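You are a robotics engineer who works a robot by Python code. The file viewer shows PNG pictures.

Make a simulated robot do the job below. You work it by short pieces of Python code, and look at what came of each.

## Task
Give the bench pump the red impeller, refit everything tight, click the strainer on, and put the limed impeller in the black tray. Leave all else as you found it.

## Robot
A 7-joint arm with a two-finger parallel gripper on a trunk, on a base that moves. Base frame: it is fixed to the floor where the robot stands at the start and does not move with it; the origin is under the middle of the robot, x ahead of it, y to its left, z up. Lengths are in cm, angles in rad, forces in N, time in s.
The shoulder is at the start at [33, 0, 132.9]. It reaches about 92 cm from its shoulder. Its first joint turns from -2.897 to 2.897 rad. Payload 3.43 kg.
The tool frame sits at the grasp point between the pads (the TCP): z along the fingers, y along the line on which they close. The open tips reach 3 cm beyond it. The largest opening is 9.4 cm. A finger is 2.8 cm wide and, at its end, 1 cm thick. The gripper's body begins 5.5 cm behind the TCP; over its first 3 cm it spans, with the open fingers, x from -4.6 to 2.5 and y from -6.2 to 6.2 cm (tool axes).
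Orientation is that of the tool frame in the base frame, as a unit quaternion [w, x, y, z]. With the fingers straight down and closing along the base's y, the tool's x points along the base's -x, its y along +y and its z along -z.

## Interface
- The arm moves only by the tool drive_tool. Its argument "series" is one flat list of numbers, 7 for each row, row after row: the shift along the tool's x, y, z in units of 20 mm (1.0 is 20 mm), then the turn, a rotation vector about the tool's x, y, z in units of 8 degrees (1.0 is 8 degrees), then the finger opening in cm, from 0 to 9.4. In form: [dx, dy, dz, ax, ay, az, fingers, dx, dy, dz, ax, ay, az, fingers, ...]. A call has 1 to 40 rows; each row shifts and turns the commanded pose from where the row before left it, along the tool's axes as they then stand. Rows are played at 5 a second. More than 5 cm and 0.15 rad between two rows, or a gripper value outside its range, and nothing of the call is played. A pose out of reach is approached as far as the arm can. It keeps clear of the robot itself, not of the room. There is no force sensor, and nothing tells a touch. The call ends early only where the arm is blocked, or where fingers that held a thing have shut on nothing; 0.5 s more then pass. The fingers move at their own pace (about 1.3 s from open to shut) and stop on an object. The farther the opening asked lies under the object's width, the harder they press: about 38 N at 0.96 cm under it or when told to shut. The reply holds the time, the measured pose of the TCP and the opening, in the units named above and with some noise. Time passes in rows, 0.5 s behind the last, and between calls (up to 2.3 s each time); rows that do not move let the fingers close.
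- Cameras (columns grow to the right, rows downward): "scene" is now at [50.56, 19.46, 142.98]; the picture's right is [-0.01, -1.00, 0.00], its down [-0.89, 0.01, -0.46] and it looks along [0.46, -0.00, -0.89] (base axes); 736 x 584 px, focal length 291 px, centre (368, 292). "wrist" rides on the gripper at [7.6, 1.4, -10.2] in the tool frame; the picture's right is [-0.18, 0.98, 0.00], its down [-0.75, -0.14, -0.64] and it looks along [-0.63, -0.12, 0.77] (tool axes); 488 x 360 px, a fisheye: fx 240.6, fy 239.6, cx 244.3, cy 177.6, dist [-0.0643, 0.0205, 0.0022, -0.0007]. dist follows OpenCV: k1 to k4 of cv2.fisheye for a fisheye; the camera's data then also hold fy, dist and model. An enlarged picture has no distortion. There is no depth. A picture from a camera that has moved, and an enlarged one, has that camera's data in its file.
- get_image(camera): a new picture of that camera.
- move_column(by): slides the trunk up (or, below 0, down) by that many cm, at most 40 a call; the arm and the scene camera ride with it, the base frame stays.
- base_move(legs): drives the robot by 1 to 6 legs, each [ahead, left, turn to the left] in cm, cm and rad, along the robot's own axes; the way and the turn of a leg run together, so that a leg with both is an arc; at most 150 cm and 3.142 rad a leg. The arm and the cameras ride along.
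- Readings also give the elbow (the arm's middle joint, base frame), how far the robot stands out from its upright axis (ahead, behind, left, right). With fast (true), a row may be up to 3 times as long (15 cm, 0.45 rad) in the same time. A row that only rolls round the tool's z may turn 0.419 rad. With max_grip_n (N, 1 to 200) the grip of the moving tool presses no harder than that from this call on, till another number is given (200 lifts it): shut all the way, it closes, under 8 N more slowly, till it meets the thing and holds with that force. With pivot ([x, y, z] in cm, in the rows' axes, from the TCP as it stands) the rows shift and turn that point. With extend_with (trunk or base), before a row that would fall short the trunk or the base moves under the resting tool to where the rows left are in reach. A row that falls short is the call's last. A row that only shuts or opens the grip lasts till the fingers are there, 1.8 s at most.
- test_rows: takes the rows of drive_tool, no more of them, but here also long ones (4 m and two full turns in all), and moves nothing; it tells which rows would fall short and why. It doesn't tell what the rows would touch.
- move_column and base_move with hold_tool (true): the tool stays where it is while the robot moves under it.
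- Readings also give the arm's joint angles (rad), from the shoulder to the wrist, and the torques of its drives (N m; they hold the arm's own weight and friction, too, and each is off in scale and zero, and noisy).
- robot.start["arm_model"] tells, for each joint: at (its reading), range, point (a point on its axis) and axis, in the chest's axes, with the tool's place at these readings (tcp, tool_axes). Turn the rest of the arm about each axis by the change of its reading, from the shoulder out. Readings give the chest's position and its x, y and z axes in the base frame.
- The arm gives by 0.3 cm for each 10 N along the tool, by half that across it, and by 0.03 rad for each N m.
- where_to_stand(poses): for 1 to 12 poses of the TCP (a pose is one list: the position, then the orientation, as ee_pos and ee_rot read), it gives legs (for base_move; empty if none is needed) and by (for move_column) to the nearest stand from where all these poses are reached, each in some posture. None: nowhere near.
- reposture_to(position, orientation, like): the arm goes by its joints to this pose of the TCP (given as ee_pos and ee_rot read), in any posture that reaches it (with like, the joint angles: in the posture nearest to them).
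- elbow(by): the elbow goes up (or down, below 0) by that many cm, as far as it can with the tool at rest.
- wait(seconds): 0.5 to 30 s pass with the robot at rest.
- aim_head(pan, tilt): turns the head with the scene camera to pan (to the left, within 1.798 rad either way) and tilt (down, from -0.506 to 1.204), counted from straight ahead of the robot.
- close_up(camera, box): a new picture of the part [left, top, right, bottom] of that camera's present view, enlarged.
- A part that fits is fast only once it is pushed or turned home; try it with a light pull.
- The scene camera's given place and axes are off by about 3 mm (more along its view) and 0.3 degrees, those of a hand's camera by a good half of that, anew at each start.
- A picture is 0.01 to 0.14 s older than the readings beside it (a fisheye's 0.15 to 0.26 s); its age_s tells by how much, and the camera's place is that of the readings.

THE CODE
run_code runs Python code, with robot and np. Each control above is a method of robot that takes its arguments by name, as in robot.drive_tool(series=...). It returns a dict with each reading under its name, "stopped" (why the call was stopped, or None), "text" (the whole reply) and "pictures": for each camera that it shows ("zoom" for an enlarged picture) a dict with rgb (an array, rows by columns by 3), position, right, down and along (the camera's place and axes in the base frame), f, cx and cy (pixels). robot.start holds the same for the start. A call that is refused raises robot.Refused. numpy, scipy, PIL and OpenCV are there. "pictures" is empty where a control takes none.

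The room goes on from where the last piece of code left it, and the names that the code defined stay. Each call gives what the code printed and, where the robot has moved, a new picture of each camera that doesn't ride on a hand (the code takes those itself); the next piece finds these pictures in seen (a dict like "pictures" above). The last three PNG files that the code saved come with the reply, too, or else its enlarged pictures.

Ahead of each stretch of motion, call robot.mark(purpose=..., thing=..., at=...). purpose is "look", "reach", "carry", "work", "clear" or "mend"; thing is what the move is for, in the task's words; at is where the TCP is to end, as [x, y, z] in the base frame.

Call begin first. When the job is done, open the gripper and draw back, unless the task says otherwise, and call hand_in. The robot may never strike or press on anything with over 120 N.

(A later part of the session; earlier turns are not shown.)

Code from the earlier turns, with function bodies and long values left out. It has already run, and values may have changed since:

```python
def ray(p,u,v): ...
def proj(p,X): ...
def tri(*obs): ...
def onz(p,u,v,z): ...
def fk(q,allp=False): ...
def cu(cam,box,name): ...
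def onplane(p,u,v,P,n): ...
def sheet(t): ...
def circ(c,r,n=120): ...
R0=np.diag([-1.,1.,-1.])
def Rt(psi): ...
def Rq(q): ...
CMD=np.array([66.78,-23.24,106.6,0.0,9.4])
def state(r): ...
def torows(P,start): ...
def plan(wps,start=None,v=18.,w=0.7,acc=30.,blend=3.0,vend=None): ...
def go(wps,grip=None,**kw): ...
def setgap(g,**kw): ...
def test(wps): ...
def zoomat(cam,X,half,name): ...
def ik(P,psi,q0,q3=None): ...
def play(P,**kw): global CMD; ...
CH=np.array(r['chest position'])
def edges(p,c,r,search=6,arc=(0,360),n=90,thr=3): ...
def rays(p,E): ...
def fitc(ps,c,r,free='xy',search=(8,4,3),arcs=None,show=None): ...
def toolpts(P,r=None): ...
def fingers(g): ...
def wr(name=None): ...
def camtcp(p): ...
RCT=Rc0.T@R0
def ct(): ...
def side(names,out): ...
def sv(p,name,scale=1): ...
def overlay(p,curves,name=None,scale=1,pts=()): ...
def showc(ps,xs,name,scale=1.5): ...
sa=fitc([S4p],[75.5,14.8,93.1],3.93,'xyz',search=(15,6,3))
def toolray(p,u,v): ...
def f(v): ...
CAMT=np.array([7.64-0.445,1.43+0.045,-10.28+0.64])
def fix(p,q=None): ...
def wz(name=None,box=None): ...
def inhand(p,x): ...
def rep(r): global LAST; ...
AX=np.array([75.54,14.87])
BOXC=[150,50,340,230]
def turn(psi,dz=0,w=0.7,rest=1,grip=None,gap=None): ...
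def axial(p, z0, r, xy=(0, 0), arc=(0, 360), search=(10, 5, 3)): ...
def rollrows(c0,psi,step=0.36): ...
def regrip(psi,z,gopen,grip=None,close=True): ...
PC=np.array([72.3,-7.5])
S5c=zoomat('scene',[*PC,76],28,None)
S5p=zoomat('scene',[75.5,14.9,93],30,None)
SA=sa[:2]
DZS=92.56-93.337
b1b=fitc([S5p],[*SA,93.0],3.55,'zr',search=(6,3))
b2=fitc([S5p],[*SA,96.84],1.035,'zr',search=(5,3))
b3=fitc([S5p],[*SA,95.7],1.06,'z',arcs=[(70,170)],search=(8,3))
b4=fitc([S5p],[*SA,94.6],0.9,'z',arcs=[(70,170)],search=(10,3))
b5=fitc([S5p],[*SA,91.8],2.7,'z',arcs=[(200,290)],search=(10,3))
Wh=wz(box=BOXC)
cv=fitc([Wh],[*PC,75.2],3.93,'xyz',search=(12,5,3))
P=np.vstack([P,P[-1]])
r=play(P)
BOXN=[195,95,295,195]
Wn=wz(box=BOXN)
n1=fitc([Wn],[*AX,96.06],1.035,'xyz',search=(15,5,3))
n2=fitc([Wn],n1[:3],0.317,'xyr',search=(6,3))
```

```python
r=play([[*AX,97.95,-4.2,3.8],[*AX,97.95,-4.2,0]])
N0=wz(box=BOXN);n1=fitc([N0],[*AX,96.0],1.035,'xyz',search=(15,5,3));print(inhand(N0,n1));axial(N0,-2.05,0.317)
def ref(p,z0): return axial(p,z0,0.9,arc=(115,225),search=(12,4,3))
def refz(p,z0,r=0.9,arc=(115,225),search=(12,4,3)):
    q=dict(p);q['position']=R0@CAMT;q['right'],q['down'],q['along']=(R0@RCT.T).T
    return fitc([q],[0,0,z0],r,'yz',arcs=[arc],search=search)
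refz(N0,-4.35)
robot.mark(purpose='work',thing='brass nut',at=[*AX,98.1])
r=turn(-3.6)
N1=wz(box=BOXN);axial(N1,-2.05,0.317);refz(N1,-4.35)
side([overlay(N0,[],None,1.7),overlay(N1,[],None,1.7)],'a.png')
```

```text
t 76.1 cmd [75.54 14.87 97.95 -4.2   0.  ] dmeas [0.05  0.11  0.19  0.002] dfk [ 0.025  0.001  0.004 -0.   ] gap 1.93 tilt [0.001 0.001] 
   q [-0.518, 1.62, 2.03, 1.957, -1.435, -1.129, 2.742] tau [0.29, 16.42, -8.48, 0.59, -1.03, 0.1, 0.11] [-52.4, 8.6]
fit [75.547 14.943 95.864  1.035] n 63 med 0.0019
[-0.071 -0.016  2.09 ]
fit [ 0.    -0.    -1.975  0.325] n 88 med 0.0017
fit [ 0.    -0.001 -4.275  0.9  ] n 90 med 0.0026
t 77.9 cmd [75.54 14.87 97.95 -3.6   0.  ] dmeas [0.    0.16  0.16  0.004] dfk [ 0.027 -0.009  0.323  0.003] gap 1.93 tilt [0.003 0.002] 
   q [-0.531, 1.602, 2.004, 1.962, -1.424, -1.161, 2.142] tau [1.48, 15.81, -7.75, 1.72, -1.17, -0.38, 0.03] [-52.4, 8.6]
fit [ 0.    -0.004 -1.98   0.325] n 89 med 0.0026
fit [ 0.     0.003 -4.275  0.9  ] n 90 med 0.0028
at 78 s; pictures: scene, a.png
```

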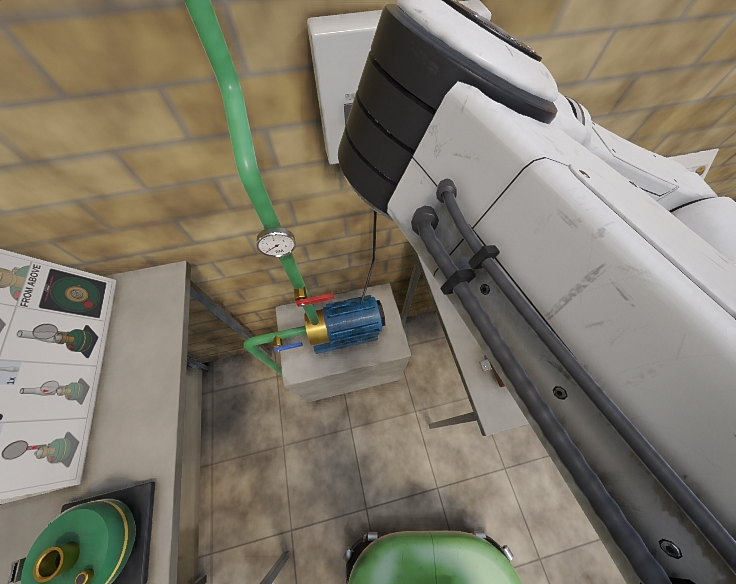

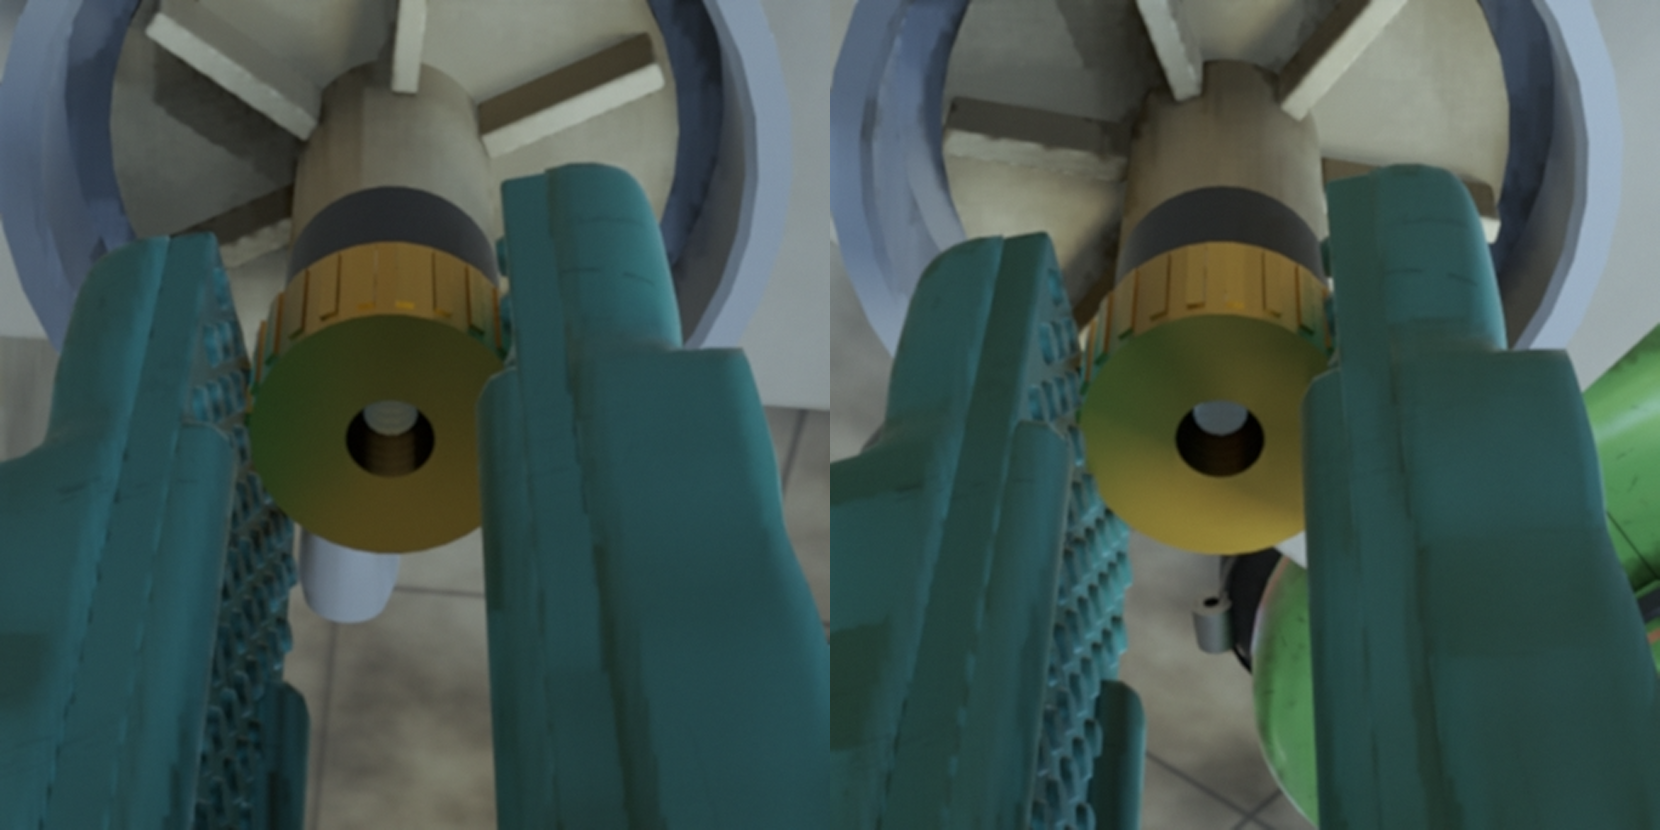

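```python
P=plan([[*AX,98.25,-2.6,0],[*AX,98.35,1.55,0]],v=10,w=0.73,acc=20,blend=0);P=np.vstack([P,P[-1]]);print(len(P))
r=play(P)
N2=wz(box=BOXN);axial(N2,-2.0,0.317);refz(N2,-4.4);print(r['elbow'])
side([overlay(N1,[],None,1.5),overlay(N2,[],None,1.5)],'a.png')
```

```text
39
t 85.7 cmd [75.54 14.87 98.35  1.55  0.  ] dmeas [ 0.     0.12  -0.17   0.004] dfk [-0.007 -0.052 -0.105  0.002] gap 1.93 tilt [ 0.001 -0.003] 
   q [-0.689, 1.115, 1.635, 1.981, -1.127, -1.691, -2.831] tau [0.15, 15.22, -10.66, 3.74, -0.9, -0.14, 0.0] [-52.4, 8.6]
fit [ 0.    -0.002 -1.991  0.326] n 89 med 0.0011
fit [ 0.    -0.002 -4.362  0.9  ] n 90 med 0.0031
[69.12, 47.26, 116.22]
at 86 s; pictures: scene, a.png
```

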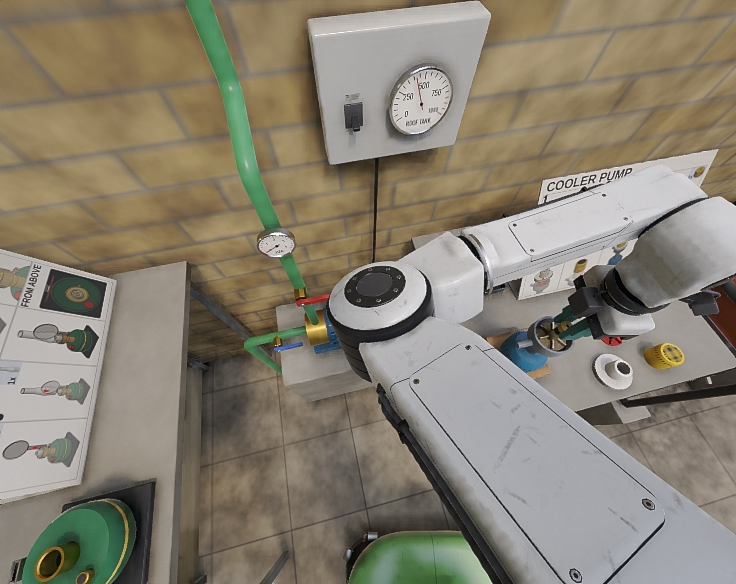

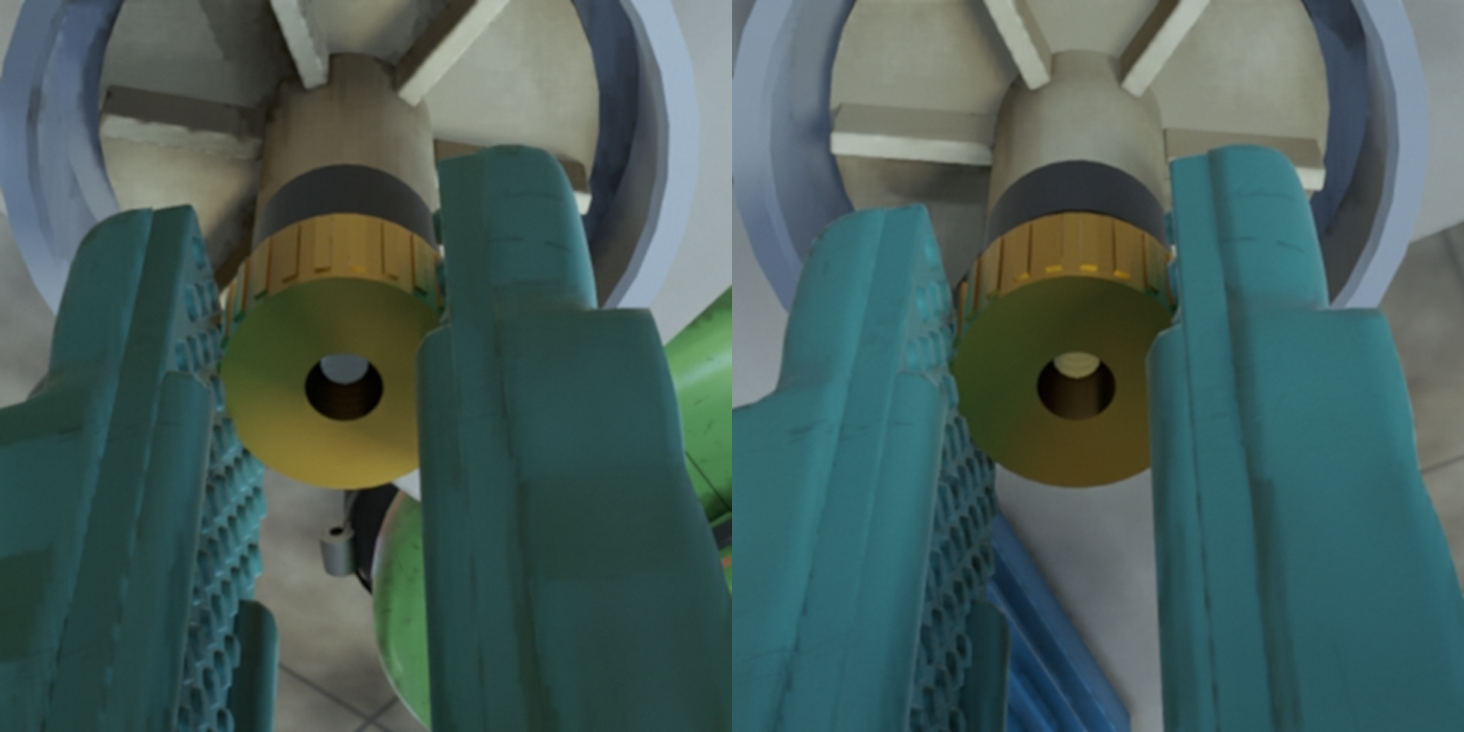

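```python
NUTTURN=5.75
def nutstroke():
    global NUTTURN
    z=97.93+NUTTURN/(2*np.pi)*0.1
    r=regrip(-4.25,z,3.3)
    A=wz(box=BOXN);na=axial(A,-2.0,0.317)[2];ra=refz(A,na-2.3-NUTTURN*0.016)[2]
    c=CMD.copy();c[2]+=0.38;c[3]+=0.1
    P=np.vstack([c,rollrows(c,1.6)]);P=np.vstack([P,P[-1]])
    r=play(P);NUTTURN+=5.85
    B=wz(box=BOXN);nb=axial(B,na,0.317)[2];rb=refz(B,ra-0.2)[2]
    print('TURNS',NUTTURN/2/np.pi,'nut above ref',na-ra,nb-rb,'hand rise',ra-rb)
    side([overlay(A,[],None,1.5),overlay(B,[],None,1.5)],'a.png')
    return ra-rb
nutstroke()
```

```text
t 92.0 cmd [75.54  14.87  98.022 -4.25   0.   ] dmeas [-0.06  -0.06   0.098  0.001] dfk [ 0.009 -0.014 -0.351  0.003] gap 1.93 tilt [-0.004  0.003] 
   q [-0.51, 1.625, 2.044, 1.95, -1.443, -1.115, 2.791] tau [1.37, 14.55, -7.14, 1.37, -1.09, -0.14, 0.11] [-52.4, 8.6]
fit [ 0.    -0.006 -1.901  0.325] n 88 med 0.0008
fit [ 0.    -0.013 -4.317  0.9  ] n 90 med 0.0031
t 96.0 cmd [75.54  14.87  98.402  1.6    0.   ] dmeas [ 0.14   0.11  -0.072  0.002] dfk [-0.034 -0.012 -0.615  0.001] gap 1.92 tilt [-0.002  0.004] 
   q [-0.695, 1.066, 1.611, 1.977, -1.089, -1.735, -2.854] tau [0.41, 14.4, -8.87, 4.27, -1.58, -0.48, 0.01] [-52.8, 8.2]
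fit [ 0.    -0.007 -1.913  0.326] n 90 med 0.001
fit [ 0.    -0.014 -4.42   0.9  ] n 90 med 0.0029
TURNS 1.8461973398659859 nut above ref 2.415856309855721 2.506930084331587 hand rise 0.10290348111082892
at 96 s; pictures: scene, a.png
```

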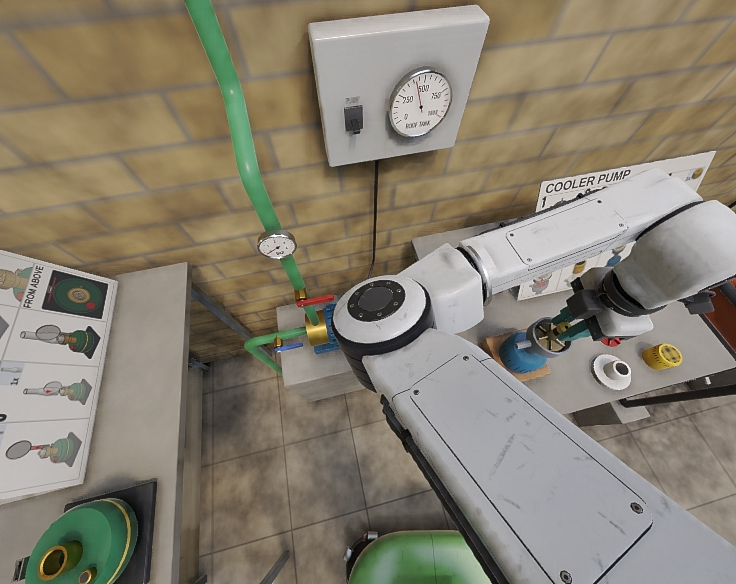

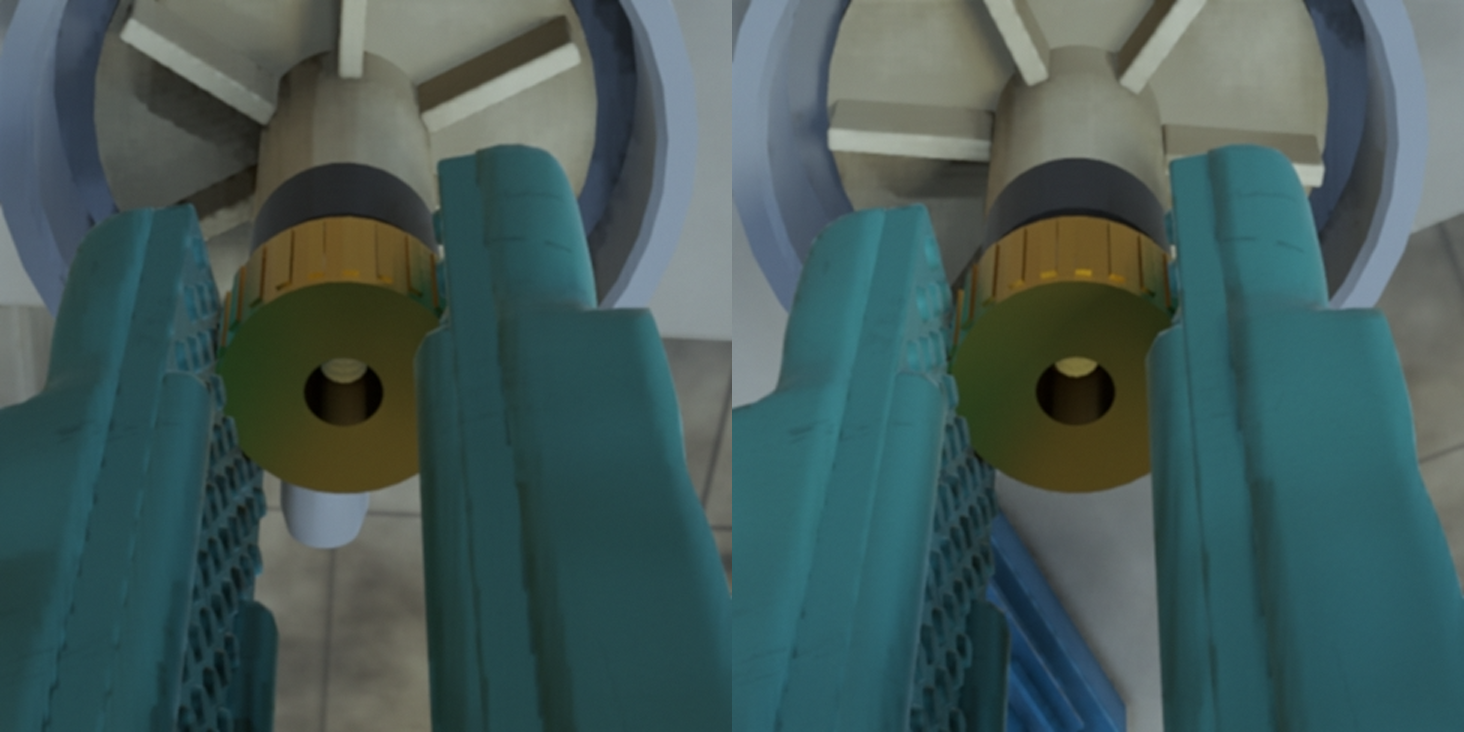

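```python
_rep=rep
def rep(r):
    CH[2]=132.82+(-52.4-r['trunk travel left (down, up)'][0]);_rep(r)
nutstroke()
```

```text
t 101.5 cmd [75.54  14.87  98.115 -4.25   0.   ] dmeas [ 0.02  -0.03  -0.115 -0.002] dfk [ 0.009 -0.062 -0.088 -0.004] gap 1.93 tilt [0.002 0.001] 
   q [-0.506, 1.63, 2.049, 1.953, -1.438, -1.107, 2.789] tau [0.82, 16.21, -7.94, 1.39, -1.08, 0.09, 0.0] [-52.8, 8.2]
fit [ 0.     0.    -1.758  0.324] n 89 med 0.0023
fit [ 0.     0.001 -4.224  0.9  ] n 90 med 0.0031
t 105.5 cmd [75.54  14.87  98.495  1.6    0.   ] dmeas [ 0.01   0.01  -0.285 -0.004] dfk [-0.092 -0.078 -0.249 -0.006] gap 1.96 tilt [0.003 0.005] 
   q [-0.686, 1.11, 1.642, 1.979, -1.115, -1.693, -2.876] tau [0.99, 14.14, -9.68, 4.65, -2.02, -0.25, 0.01] [-52.8, 8.2]
fit [ 0.    -0.002 -1.787  0.325] n 87 med 0.0009
fit [ 0.     0.001 -4.361  0.9  ] n 90 med 0.0031
TURNS 2.7772537569535736 nut above ref 2.466522646812852 2.574129995132326 hand rise 0.13654370975566543
at 105 s; pictures: scene, a.png
```

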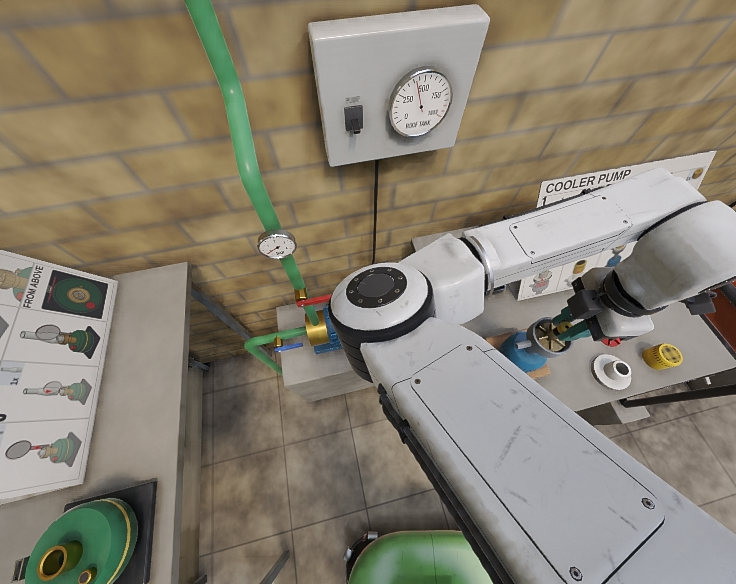

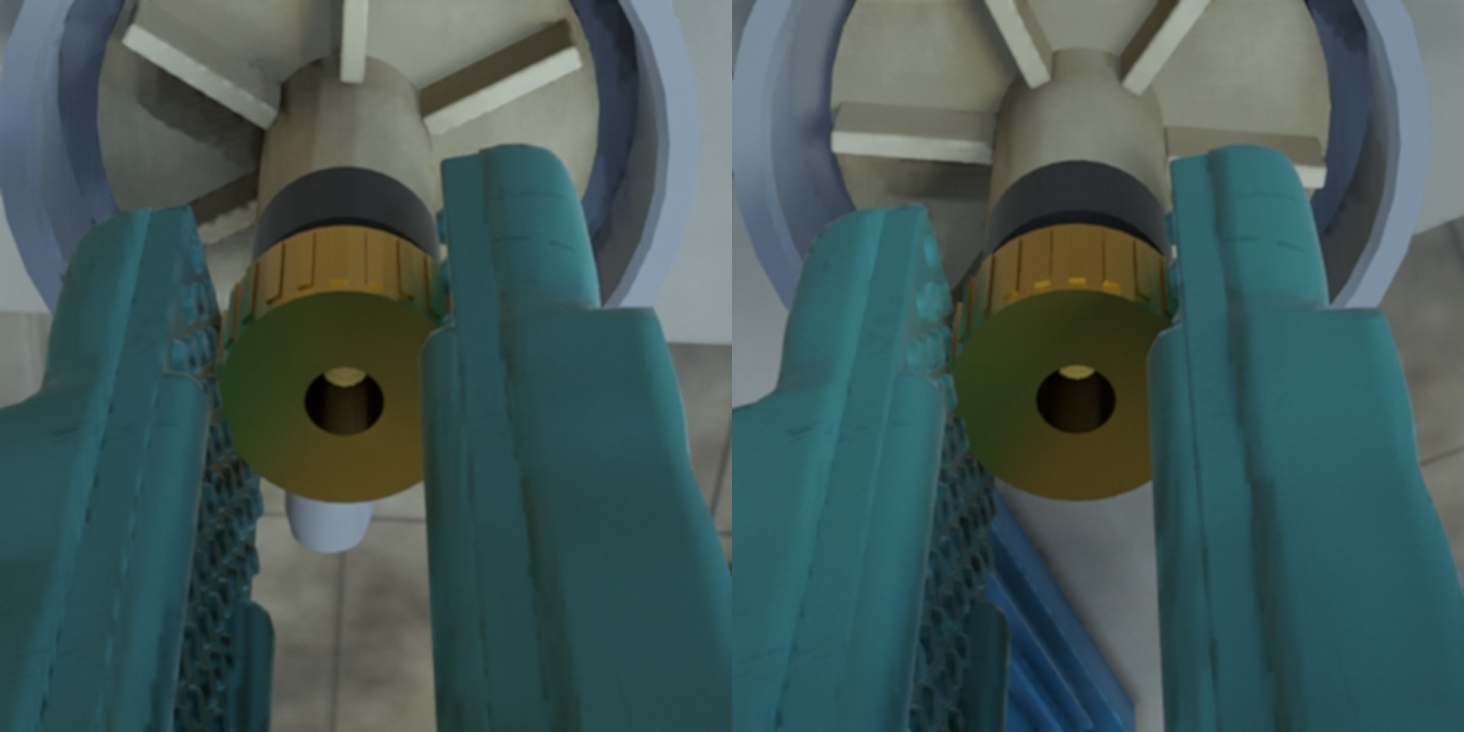

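```python
def nutstroke(stops=(1.6,)):
    global NUTTURN
    z=98.1+NUTTURN/(2*np.pi)*0.1
    r=regrip(-4.25,z,3.3)
    A=wz(box=BOXN);na=axial(A,-2.0,0.317)[2];ra=refz(A,na-2.3-NUTTURN*0.016)[2]
    first=True
    for st_ in stops:
        c=CMD.copy();p0=c[3];P=[]
        if first: c[2]+=0.38;c[3]+=0.1;P=[c.copy()]
        first=False
        P=np.vstack(P+[rollrows(c,st_)]);P=np.vstack([P,P[-1]])
        r=play(P);NUTTURN+=st_-p0
        B=wz(box=BOXN);nb=axial(B,na,0.317)[2];rb=refz(B,ra-0.2)[2]
        print('TURNS',NUTTURN/2/np.pi,'nut above ref',na-ra,nb-rb,'hand rise',ra-rb)
        if ra-rb>0.24: break
    side([overlay(A,[],None,1.5),overlay(B,[],None,1.5)],'a.png')
    return ra-rb
nutstroke((-2.5,1.6))
```

```text
t 111.3 cmd [75.54  14.87  98.378 -4.25   0.   ] dmeas [-0.07   0.02  -0.008 -0.002] dfk [-0.081 -0.032 -0.184 -0.004] gap 1.96 tilt [-0.001  0.006] 
   q [-0.504, 1.635, 2.049, 1.955, -1.445, -1.11, 2.789] tau [1.44, 16.1, -7.96, 1.9, -1.34, 0.2, 0.03] [-52.8, 8.2]
fit [ 0.    -0.014 -2.072  0.327] n 89 med 0.0013
fit [ 0.    -0.016 -4.696  0.9  ] n 90 med 0.0005
t 113.2 cmd [75.54  14.87  98.758 -2.5    0.   ] dmeas [-0.09  -0.02  -0.348  0.001] dfk [-0.033 -0.024 -0.342 -0.001] gap 1.96 tilt [0.003 0.001] 
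   q [-0.553, 1.55, 1.967, 1.962, -1.389, -1.215, 1.054] tau [0.36, 16.9, -10.54, 2.17, -1.86, -0.3, 0.08] [-52.8, 8.2]
fit [ 0.    -0.015 -2.08   0.324] n 90 med 0.0005
fit [ 0.    -0.013 -4.716  0.9  ] n 90 med 0.0018
TURNS 3.0557749073643903 nut above ref 2.623969116474552 2.636596083658441 hand rise 0.020612400280666243
t 116.2 cmd [75.54  14.87  98.758  1.6    0.   ] dmeas [ 0.02   0.01  -0.288  0.002] dfk [-0.076  0.009 -0.22   0.002] gap 1.97 tilt [-0.  0.] 
   q [-0.682, 1.155, 1.667, 1.979, -1.152, -1.651, -2.902] tau [0.73, 14.46, -9.82, 4.67, -1.63, -0.15, 0.02] [-52.8, 8.2]
fit [ 0.    -0.014 -2.095  0.326] n 86 med 0.0018
fit [ 0.    -0.015 -4.81   0.9  ] n 90 med 0.0008
TURNS 3.708310174041161 nut above ref 2.623969116474552 2.715056707804662 hand rise 0.11462385914713114
at 116 s; pictures: scene, a.png
```

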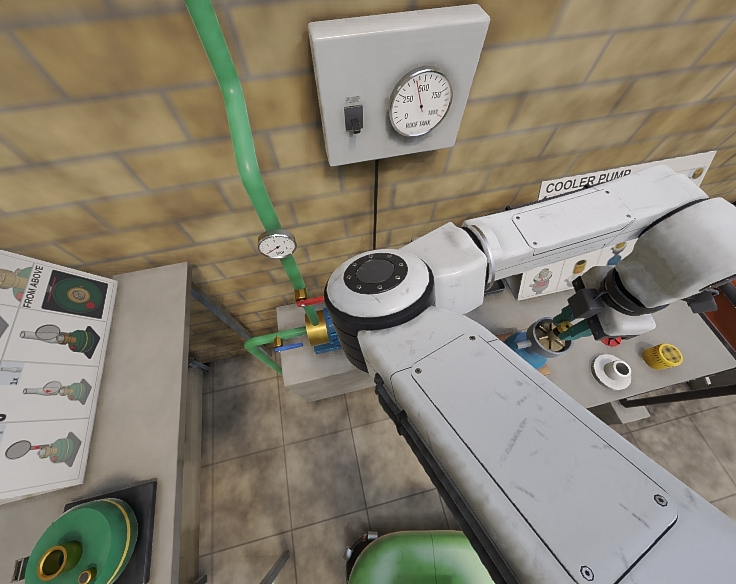

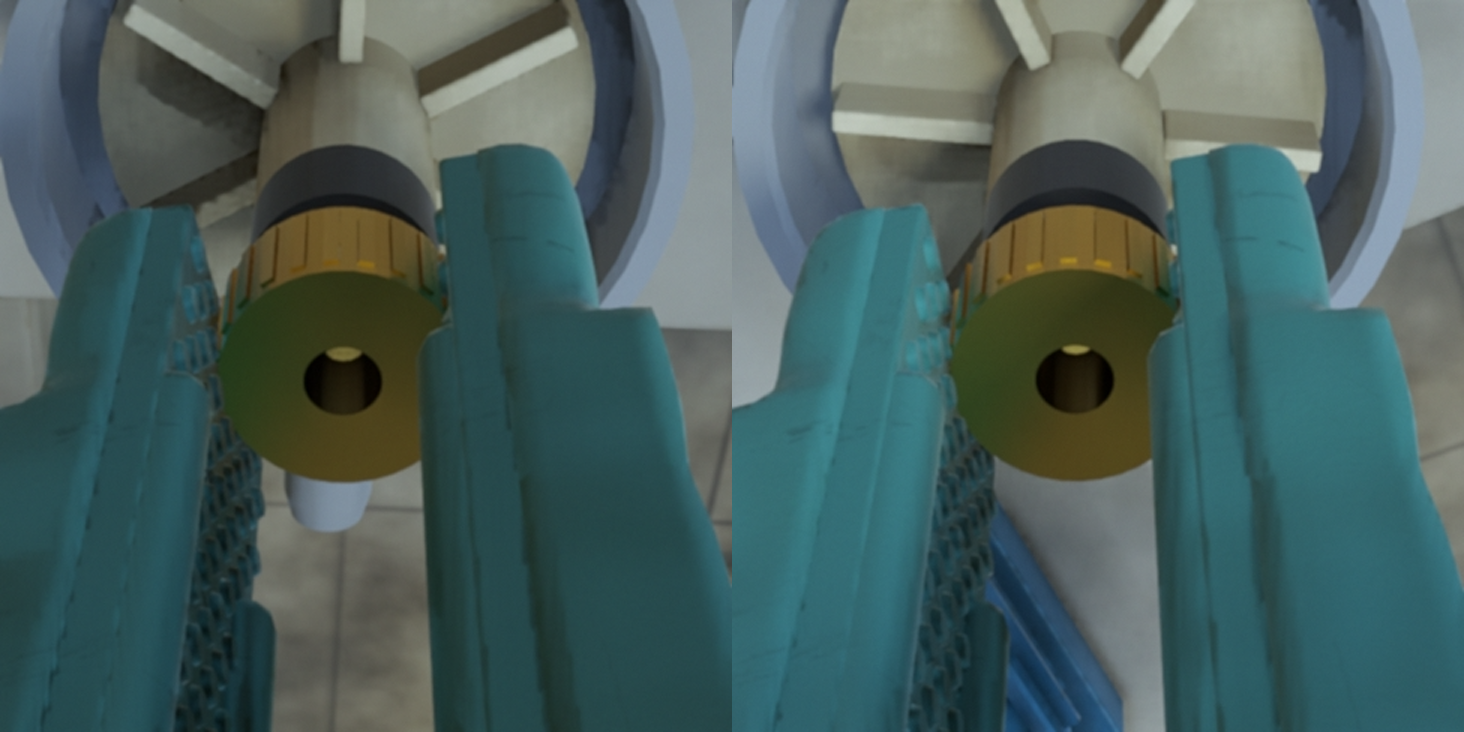

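```python
nutstroke((-2.1,1.6))
```

```text
t 121.7 cmd [75.54  14.87  98.471 -4.25   0.   ] dmeas [-0.07  -0.04  -0.071  0.   ] dfk [-0.02   0.029 -0.098 -0.002] gap 1.95 tilt [-0.002 -0.002] 
   q [-0.506, 1.648, 2.056, 1.957, -1.457, -1.091, 2.793] tau [0.84, 16.71, -8.35, 0.86, -0.89, -0.06, -0.04] [-52.8, 8.2]
fit [ 0.    -0.002 -1.937  0.325] n 86 med 0.0016
fit [ 0.    -0.011 -4.585  0.9  ] n 90 med 0.0033
t 123.7 cmd [75.54  14.87  98.851 -2.1    0.   ] dmeas [-0.18   0.14  -0.031  0.003] dfk [-0.037  0.008  0.098  0.004] gap 1.95 tilt [ 0.005 -0.002] 
   q [-0.557, 1.56, 1.96, 1.97, -1.398, -1.216, 0.649] tau [0.75, 15.75, -9.02, 1.64, -1.09, -0.17, 0.04] [-52.8, 8.2]
fit [ 0.    -0.004 -1.94   0.321] n 90 med 0.0005
fit [ 0.     0.021 -5.018  0.9  ] n 90 med 0.0007
TURNS 4.050493301688736 nut above ref 2.647950190816922 3.0788662029052856 hand rise 0.4338038756255642
at 124 s; pictures: scene, a.png
```

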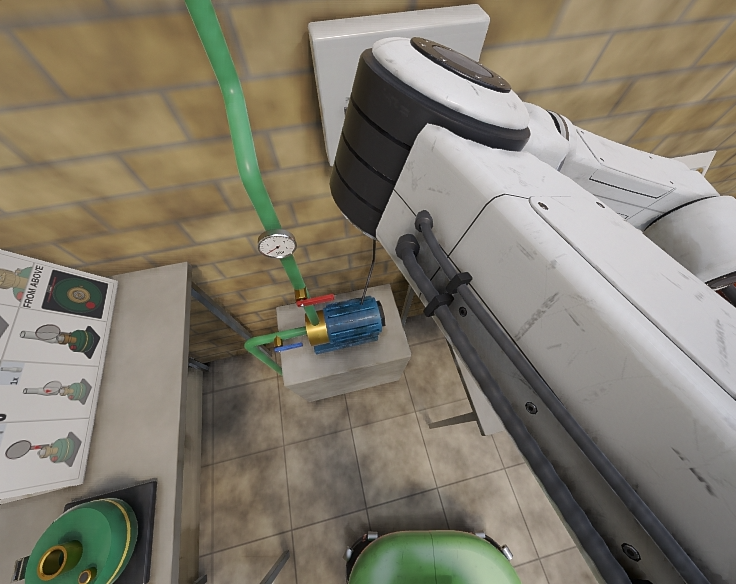

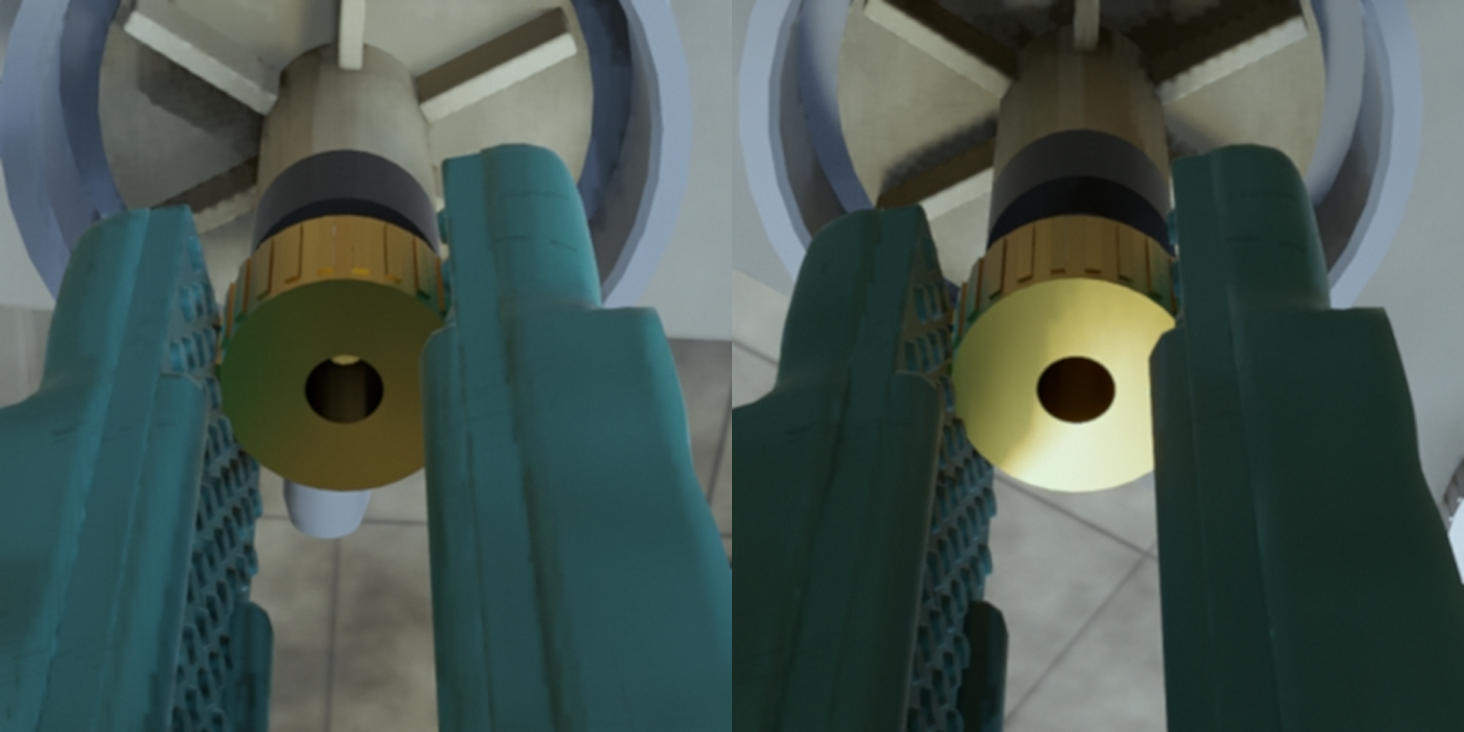

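```python
PN=np.array([79.7,-2.2])
robot.mark(purpose='carry',thing='brass nut',at=[*PN,77.0])
P=plan([[*AX,102,-2.1,0],[79.2,0,101,-2.1,0],[*PN,88,-2.1,0],[*PN,77.6,-2.1,0]],blend=[1.5,6,4],v=20,w=0.72,acc=22)
P=np.vstack([P,[*PN,77.25,-2.1,0],[*PN,77.0,-2.1,0],[*PN,77.0,-2.1,0]])
r=play(P);print(r['elbow'])
A=wz(box=BOXN);axial(A,-1.95,0.317)
S6p=zoomat('scene',[75.5,14.9,94.5],24,'a.png')
```

```text
t 127.3 cmd [79.7 -2.2 77.  -2.1  0. ] dmeas [-0.07   0.07   0.37  -0.002] dfk [-0.162 -0.142  0.133 -0.002] gap 1.95 tilt [-0.002  0.001] 
   q [0.03, 1.122, 1.986, 1.058, -1.335, -1.014, 0.85] tau [1.06, 17.18, -5.27, 0.75, -0.16, 0.37, 0.0] [-52.8, 8.2]
[73.89, 24.66, 115.81]
fit [ 0.    -0.005 -1.934  0.323] n 90 med 0.0005
at 127 s; pictures: scene, a.png
```

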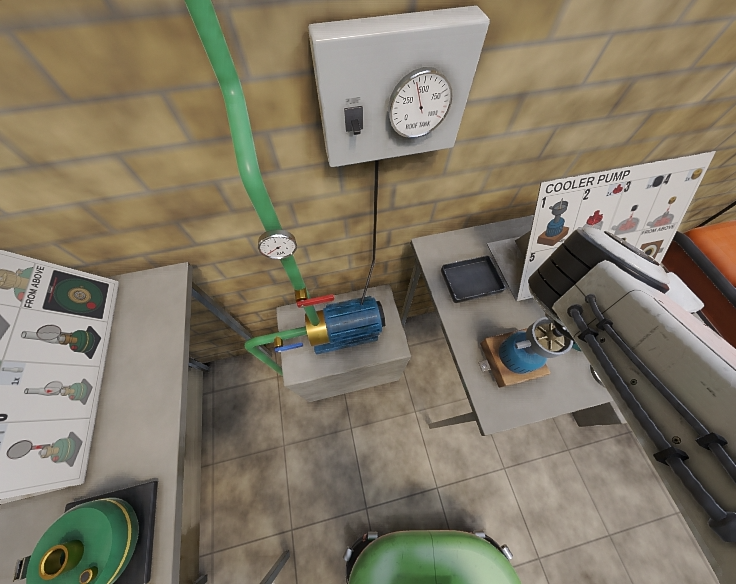

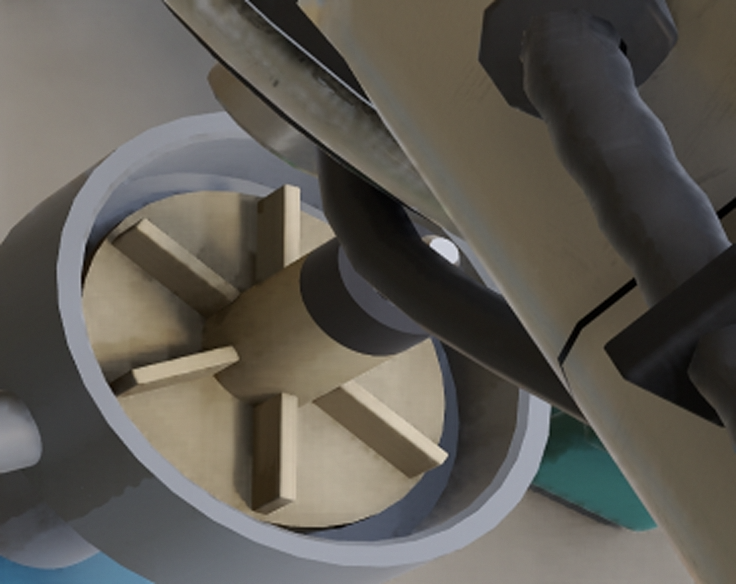

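```python
robot.mark(purpose='clear',thing='brass nut',at=[*PN,82])
r=play([[*PN,77.1,-2.1,0],[*PN,77.1,-2.1,3.3]])
A=wz(box=BOXN);n1=fitc([A],[*PN,75.1],1.035,'xyz',search=(15,5,3));print(inhand(A,n1));PN_m=n1[:3].copy()
robot.mark(purpose='reach',thing='black sleeve',at=[*AX,96.95])
P=plan([[*PN,88,-2.1,3.3],[79.2,0,101.5,-2.1,3.3],[*AX,102,-2.1,3.3],[*AX,96.95,-2.1,3.3]],blend=[4,6,2.5],v=20,w=0.72,acc=22)
r=play(np.vstack([P,P[-1]]))
B=wz(box=BOXN);refz(B,-3.25);t1=fitc([B],[*AX,94.8],0.9,'xyz',search=(15,5,3));print(inhand(B,t1))
side([overlay(A,[circ(n1[:3],n1[3])],None,1.5),overlay(B,[circ(t1[:3],t1[3])],None,1.5)],'a.png')
```

```text
t 128.2 cmd [79.7 -2.2 77.1 -2.1  3.3] dmeas [-0.01   0.13  -0.07  -0.002] dfk [-0.153 -0.033 -0.166 -0.002] gap 3.28 tilt [-0.001 -0.001] 
   q [0.028, 1.119, 1.988, 1.056, -1.333, -1.009, 0.852] tau [0.66, 19.47, -6.99, 1.44, -0.75, -0.06, -0.04] [-52.8, 8.2]
fit [79.542 -2.325 75.207  1.035] n 87 med 0.0023
[-0.08   0.042  1.726]
t 131.7 cmd [75.54 14.87 96.95 -2.1   3.3 ] dmeas [-0.12   0.19   0.03  -0.002] dfk [-0.156  0.016  0.215 -0.001] gap 3.28 tilt [-0.001  0.   ] 
   q [-0.552, 1.525, 1.983, 1.948, -1.368, -1.208, 0.658] tau [1.3, 16.03, -8.53, 0.9, -0.76, 0.04, -0.02] [-52.8, 8.2]
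fit [ 0.     0.081 -3.493  0.9  ] n 89 med 0.0006
fit [75.406 14.798 94.528  0.9  ] n 84 med 0.0006
[-0.064  0.067  2.637]
at 132 s; pictures: scene, a.png
```

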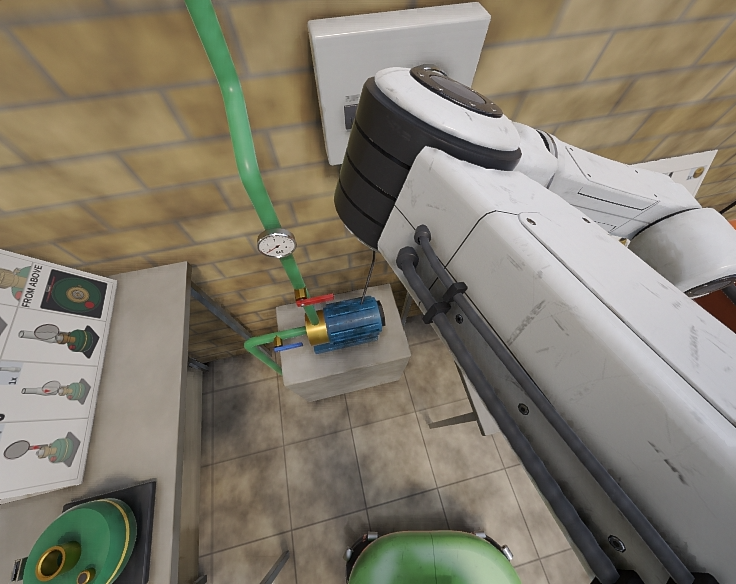

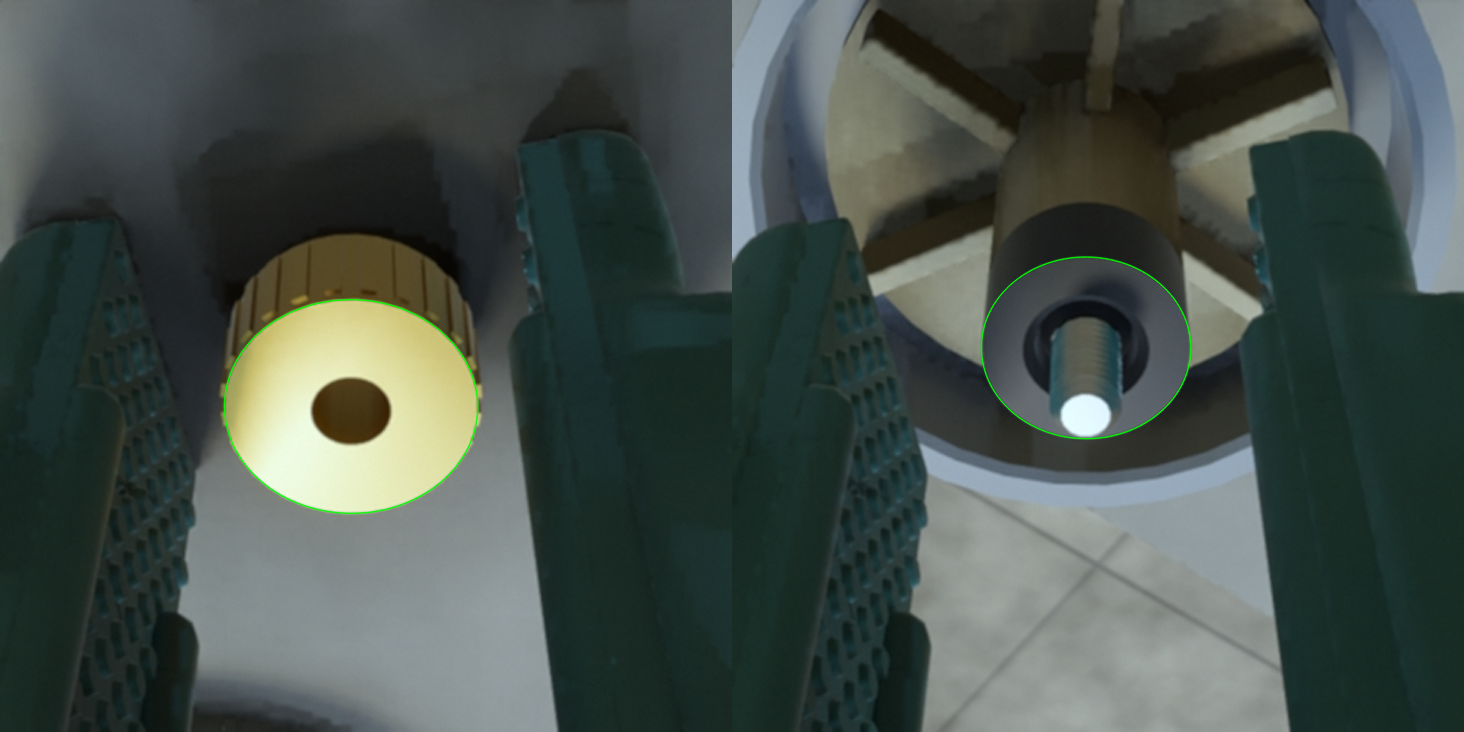

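```python
def tf(p):
    q=dict(p);q['position']=R0@CAMT;q['right'],q['down'],q['along']=(R0@RCT.T).T;q['tcp']=np.zeros(3);q['R']=R0;return q
# tool-fixed frame: x = -tool x, y = tool y, z up
Bt=tf(B);s_top=fitc([Bt],[0.06,0.07,-2.64],0.9,'xyz');s_tip=fitc([Bt],[s_top[0],s_top[1],-1.7],0.2,'zr',search=(10,4,3));s_bot=fitc([Bt],[s_top[0],s_top[1],-3.6],0.9,'z',arcs=[(115,225)]);s_in=fitc([Bt],s_top[:3],0.53,'xyr',search=(5,3))
r=play([[*AX,96.68,-2.1,3.3],[*AX,96.68,-2.1,0]],max_grip_n=18)
B2=wz(box=BOXN);Bt=tf(B2);t1=fitc([Bt],[0.05,0,-2.3],0.9,'xyz',search=(15,5,3));t2=fitc([Bt],[t1[0],t1[1],t1[2]-1],0.9,'z',arcs=[(115,225)])
showc([Bt],[t1,t2],'a.png',1.7)
```

```text
fit [ 0.064  0.067 -2.637  0.9  ] n 84 med 0.001
fit [ 0.064  0.067 -1.635  0.204] n 90 med 0.0026
fit [ 0.064  0.067 -3.631  0.9  ] n 88 med 0.0006
fit [ 0.097  0.059 -2.637  0.528] n 70 med 0.01
t 133.6 cmd [75.54 14.87 96.68 -2.1   0.  ] dmeas [-0.17   0.07   0.09  -0.002] dfk [-0.092 -0.01   0.344 -0.001] gap 1.77 tilt [ 0.001 -0.001] 
   q [-0.552, 1.522, 1.984, 1.946, -1.363, -1.206, 0.658] tau [1.03, 15.96, -7.41, 2.31, -1.11, -0.18, -0.01] [-52.8, 8.2]
fit [ 0.101 -0.036 -2.198  0.9  ] n 60 med 0.0034
fit [ 0.101 -0.036 -3.199  0.9  ] n 80 med 0.003
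at 134 s; pictures: scene, a.png
```

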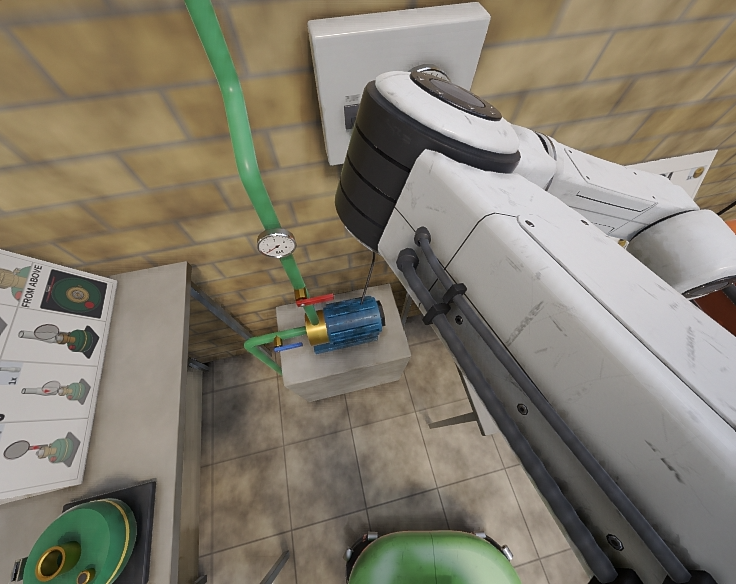

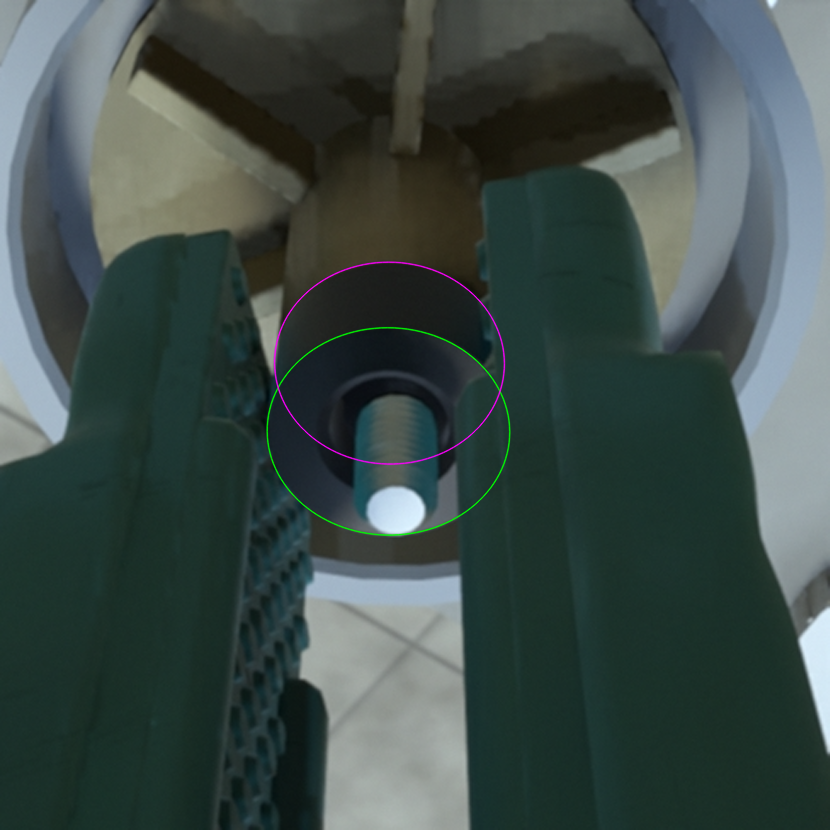

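```python
PB=np.array([85.0,1.5])
robot.mark(purpose='carry',thing='black sleeve',at=[*PB,77.1])
ax=AX+[0.04,-0.04]
r=go([[*ax,97.0,-2.1,0],[*ax,99.6,-2.1,0]],v=5,acc=12)
B3=wz(box=BOXN);Bt=tf(B3);t1=fitc([Bt],t1[:3],0.9,'xyz',search=(15,5,3))
showc([Bt],[t1],'a.png',1.5)
```

```text
t 135.0 cmd [75.58 14.83 99.6  -2.1   0.  ] dmeas [-0.01   0.04  -0.06  -0.002] dfk [-0.11   0.003 -0.16  -0.002] gap 1.76 tilt [-0.001  0.   ] 
   q [-0.559, 1.562, 1.948, 1.972, -1.41, -1.229, 0.66] tau [0.29, 16.89, -8.83, 1.41, -0.92, -0.16, 0.06] [-52.8, 8.2]
fit [ 0.106 -0.039 -2.21   0.9  ] n 55 med 0.0022
at 135 s; pictures: scene, a.png
```

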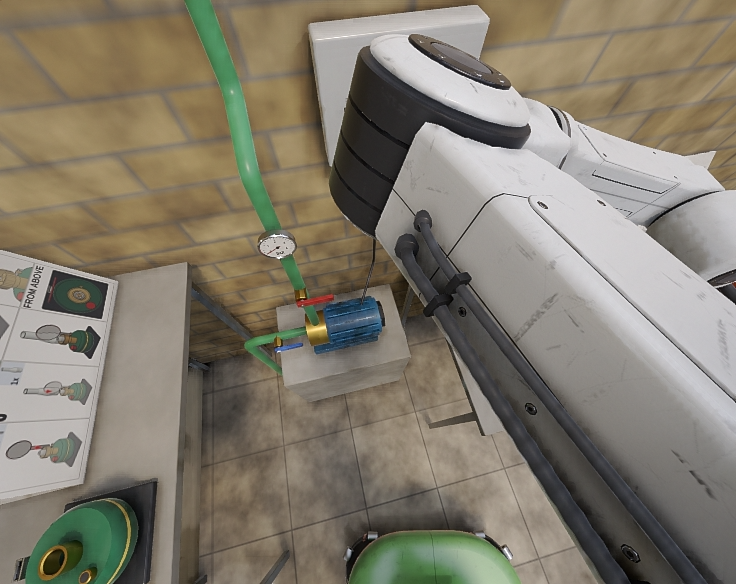

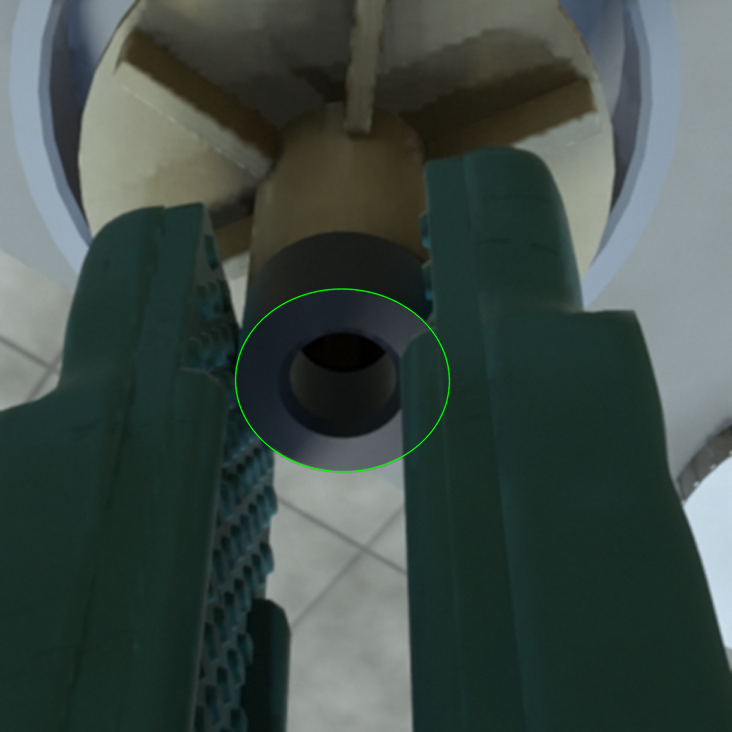

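```python
robot.mark(purpose='mend',thing='black sleeve',at=[*ax,96.98])
P=plan([[*ax,96.98,-2.1,0]],v=4,acc=10)
r=play(np.vstack([P,P[-1],[*ax,96.98,-2.1,2.7]]))
B4=wz(box=BOXN);Bt=tf(B4);t1=fitc([Bt],[0.07,0,-2.5],0.9,'xyz',search=(15,5,3));t2=fitc([Bt],[t1[0],t1[1],t1[2]-1],0.9,'z',arcs=[(115,225)]);t3=fitc([Bt],[t1[0],t1[1],t1[2]+1],0.204,'yz')
showc([Bt],[t1,t2,t3],'a.png',1.5)
```

```text
t 137.1 cmd [75.58 14.83 96.98 -2.1   2.7 ] dmeas [-0.03   0.03  -0.05  -0.002] dfk [-0.108 -0.076 -0.072 -0.001] gap 2.74 tilt [-0.001 -0.002] 
   q [-0.55, 1.517, 1.983, 1.941, -1.363, -1.208, 0.661] tau [0.7, 16.82, -8.39, 1.45, -0.84, -0.06, 0.03] [-52.8, 8.2]
fit [ 0.101 -0.068 -2.408  0.9  ] n 78 med 0.0007
fit [ 0.101 -0.068 -3.424  0.9  ] n 76 med 0.0058
fit [ 0.101 -0.073 -1.487  0.204] n 90 med 0.0007
at 137 s; pictures: scene, a.png
```

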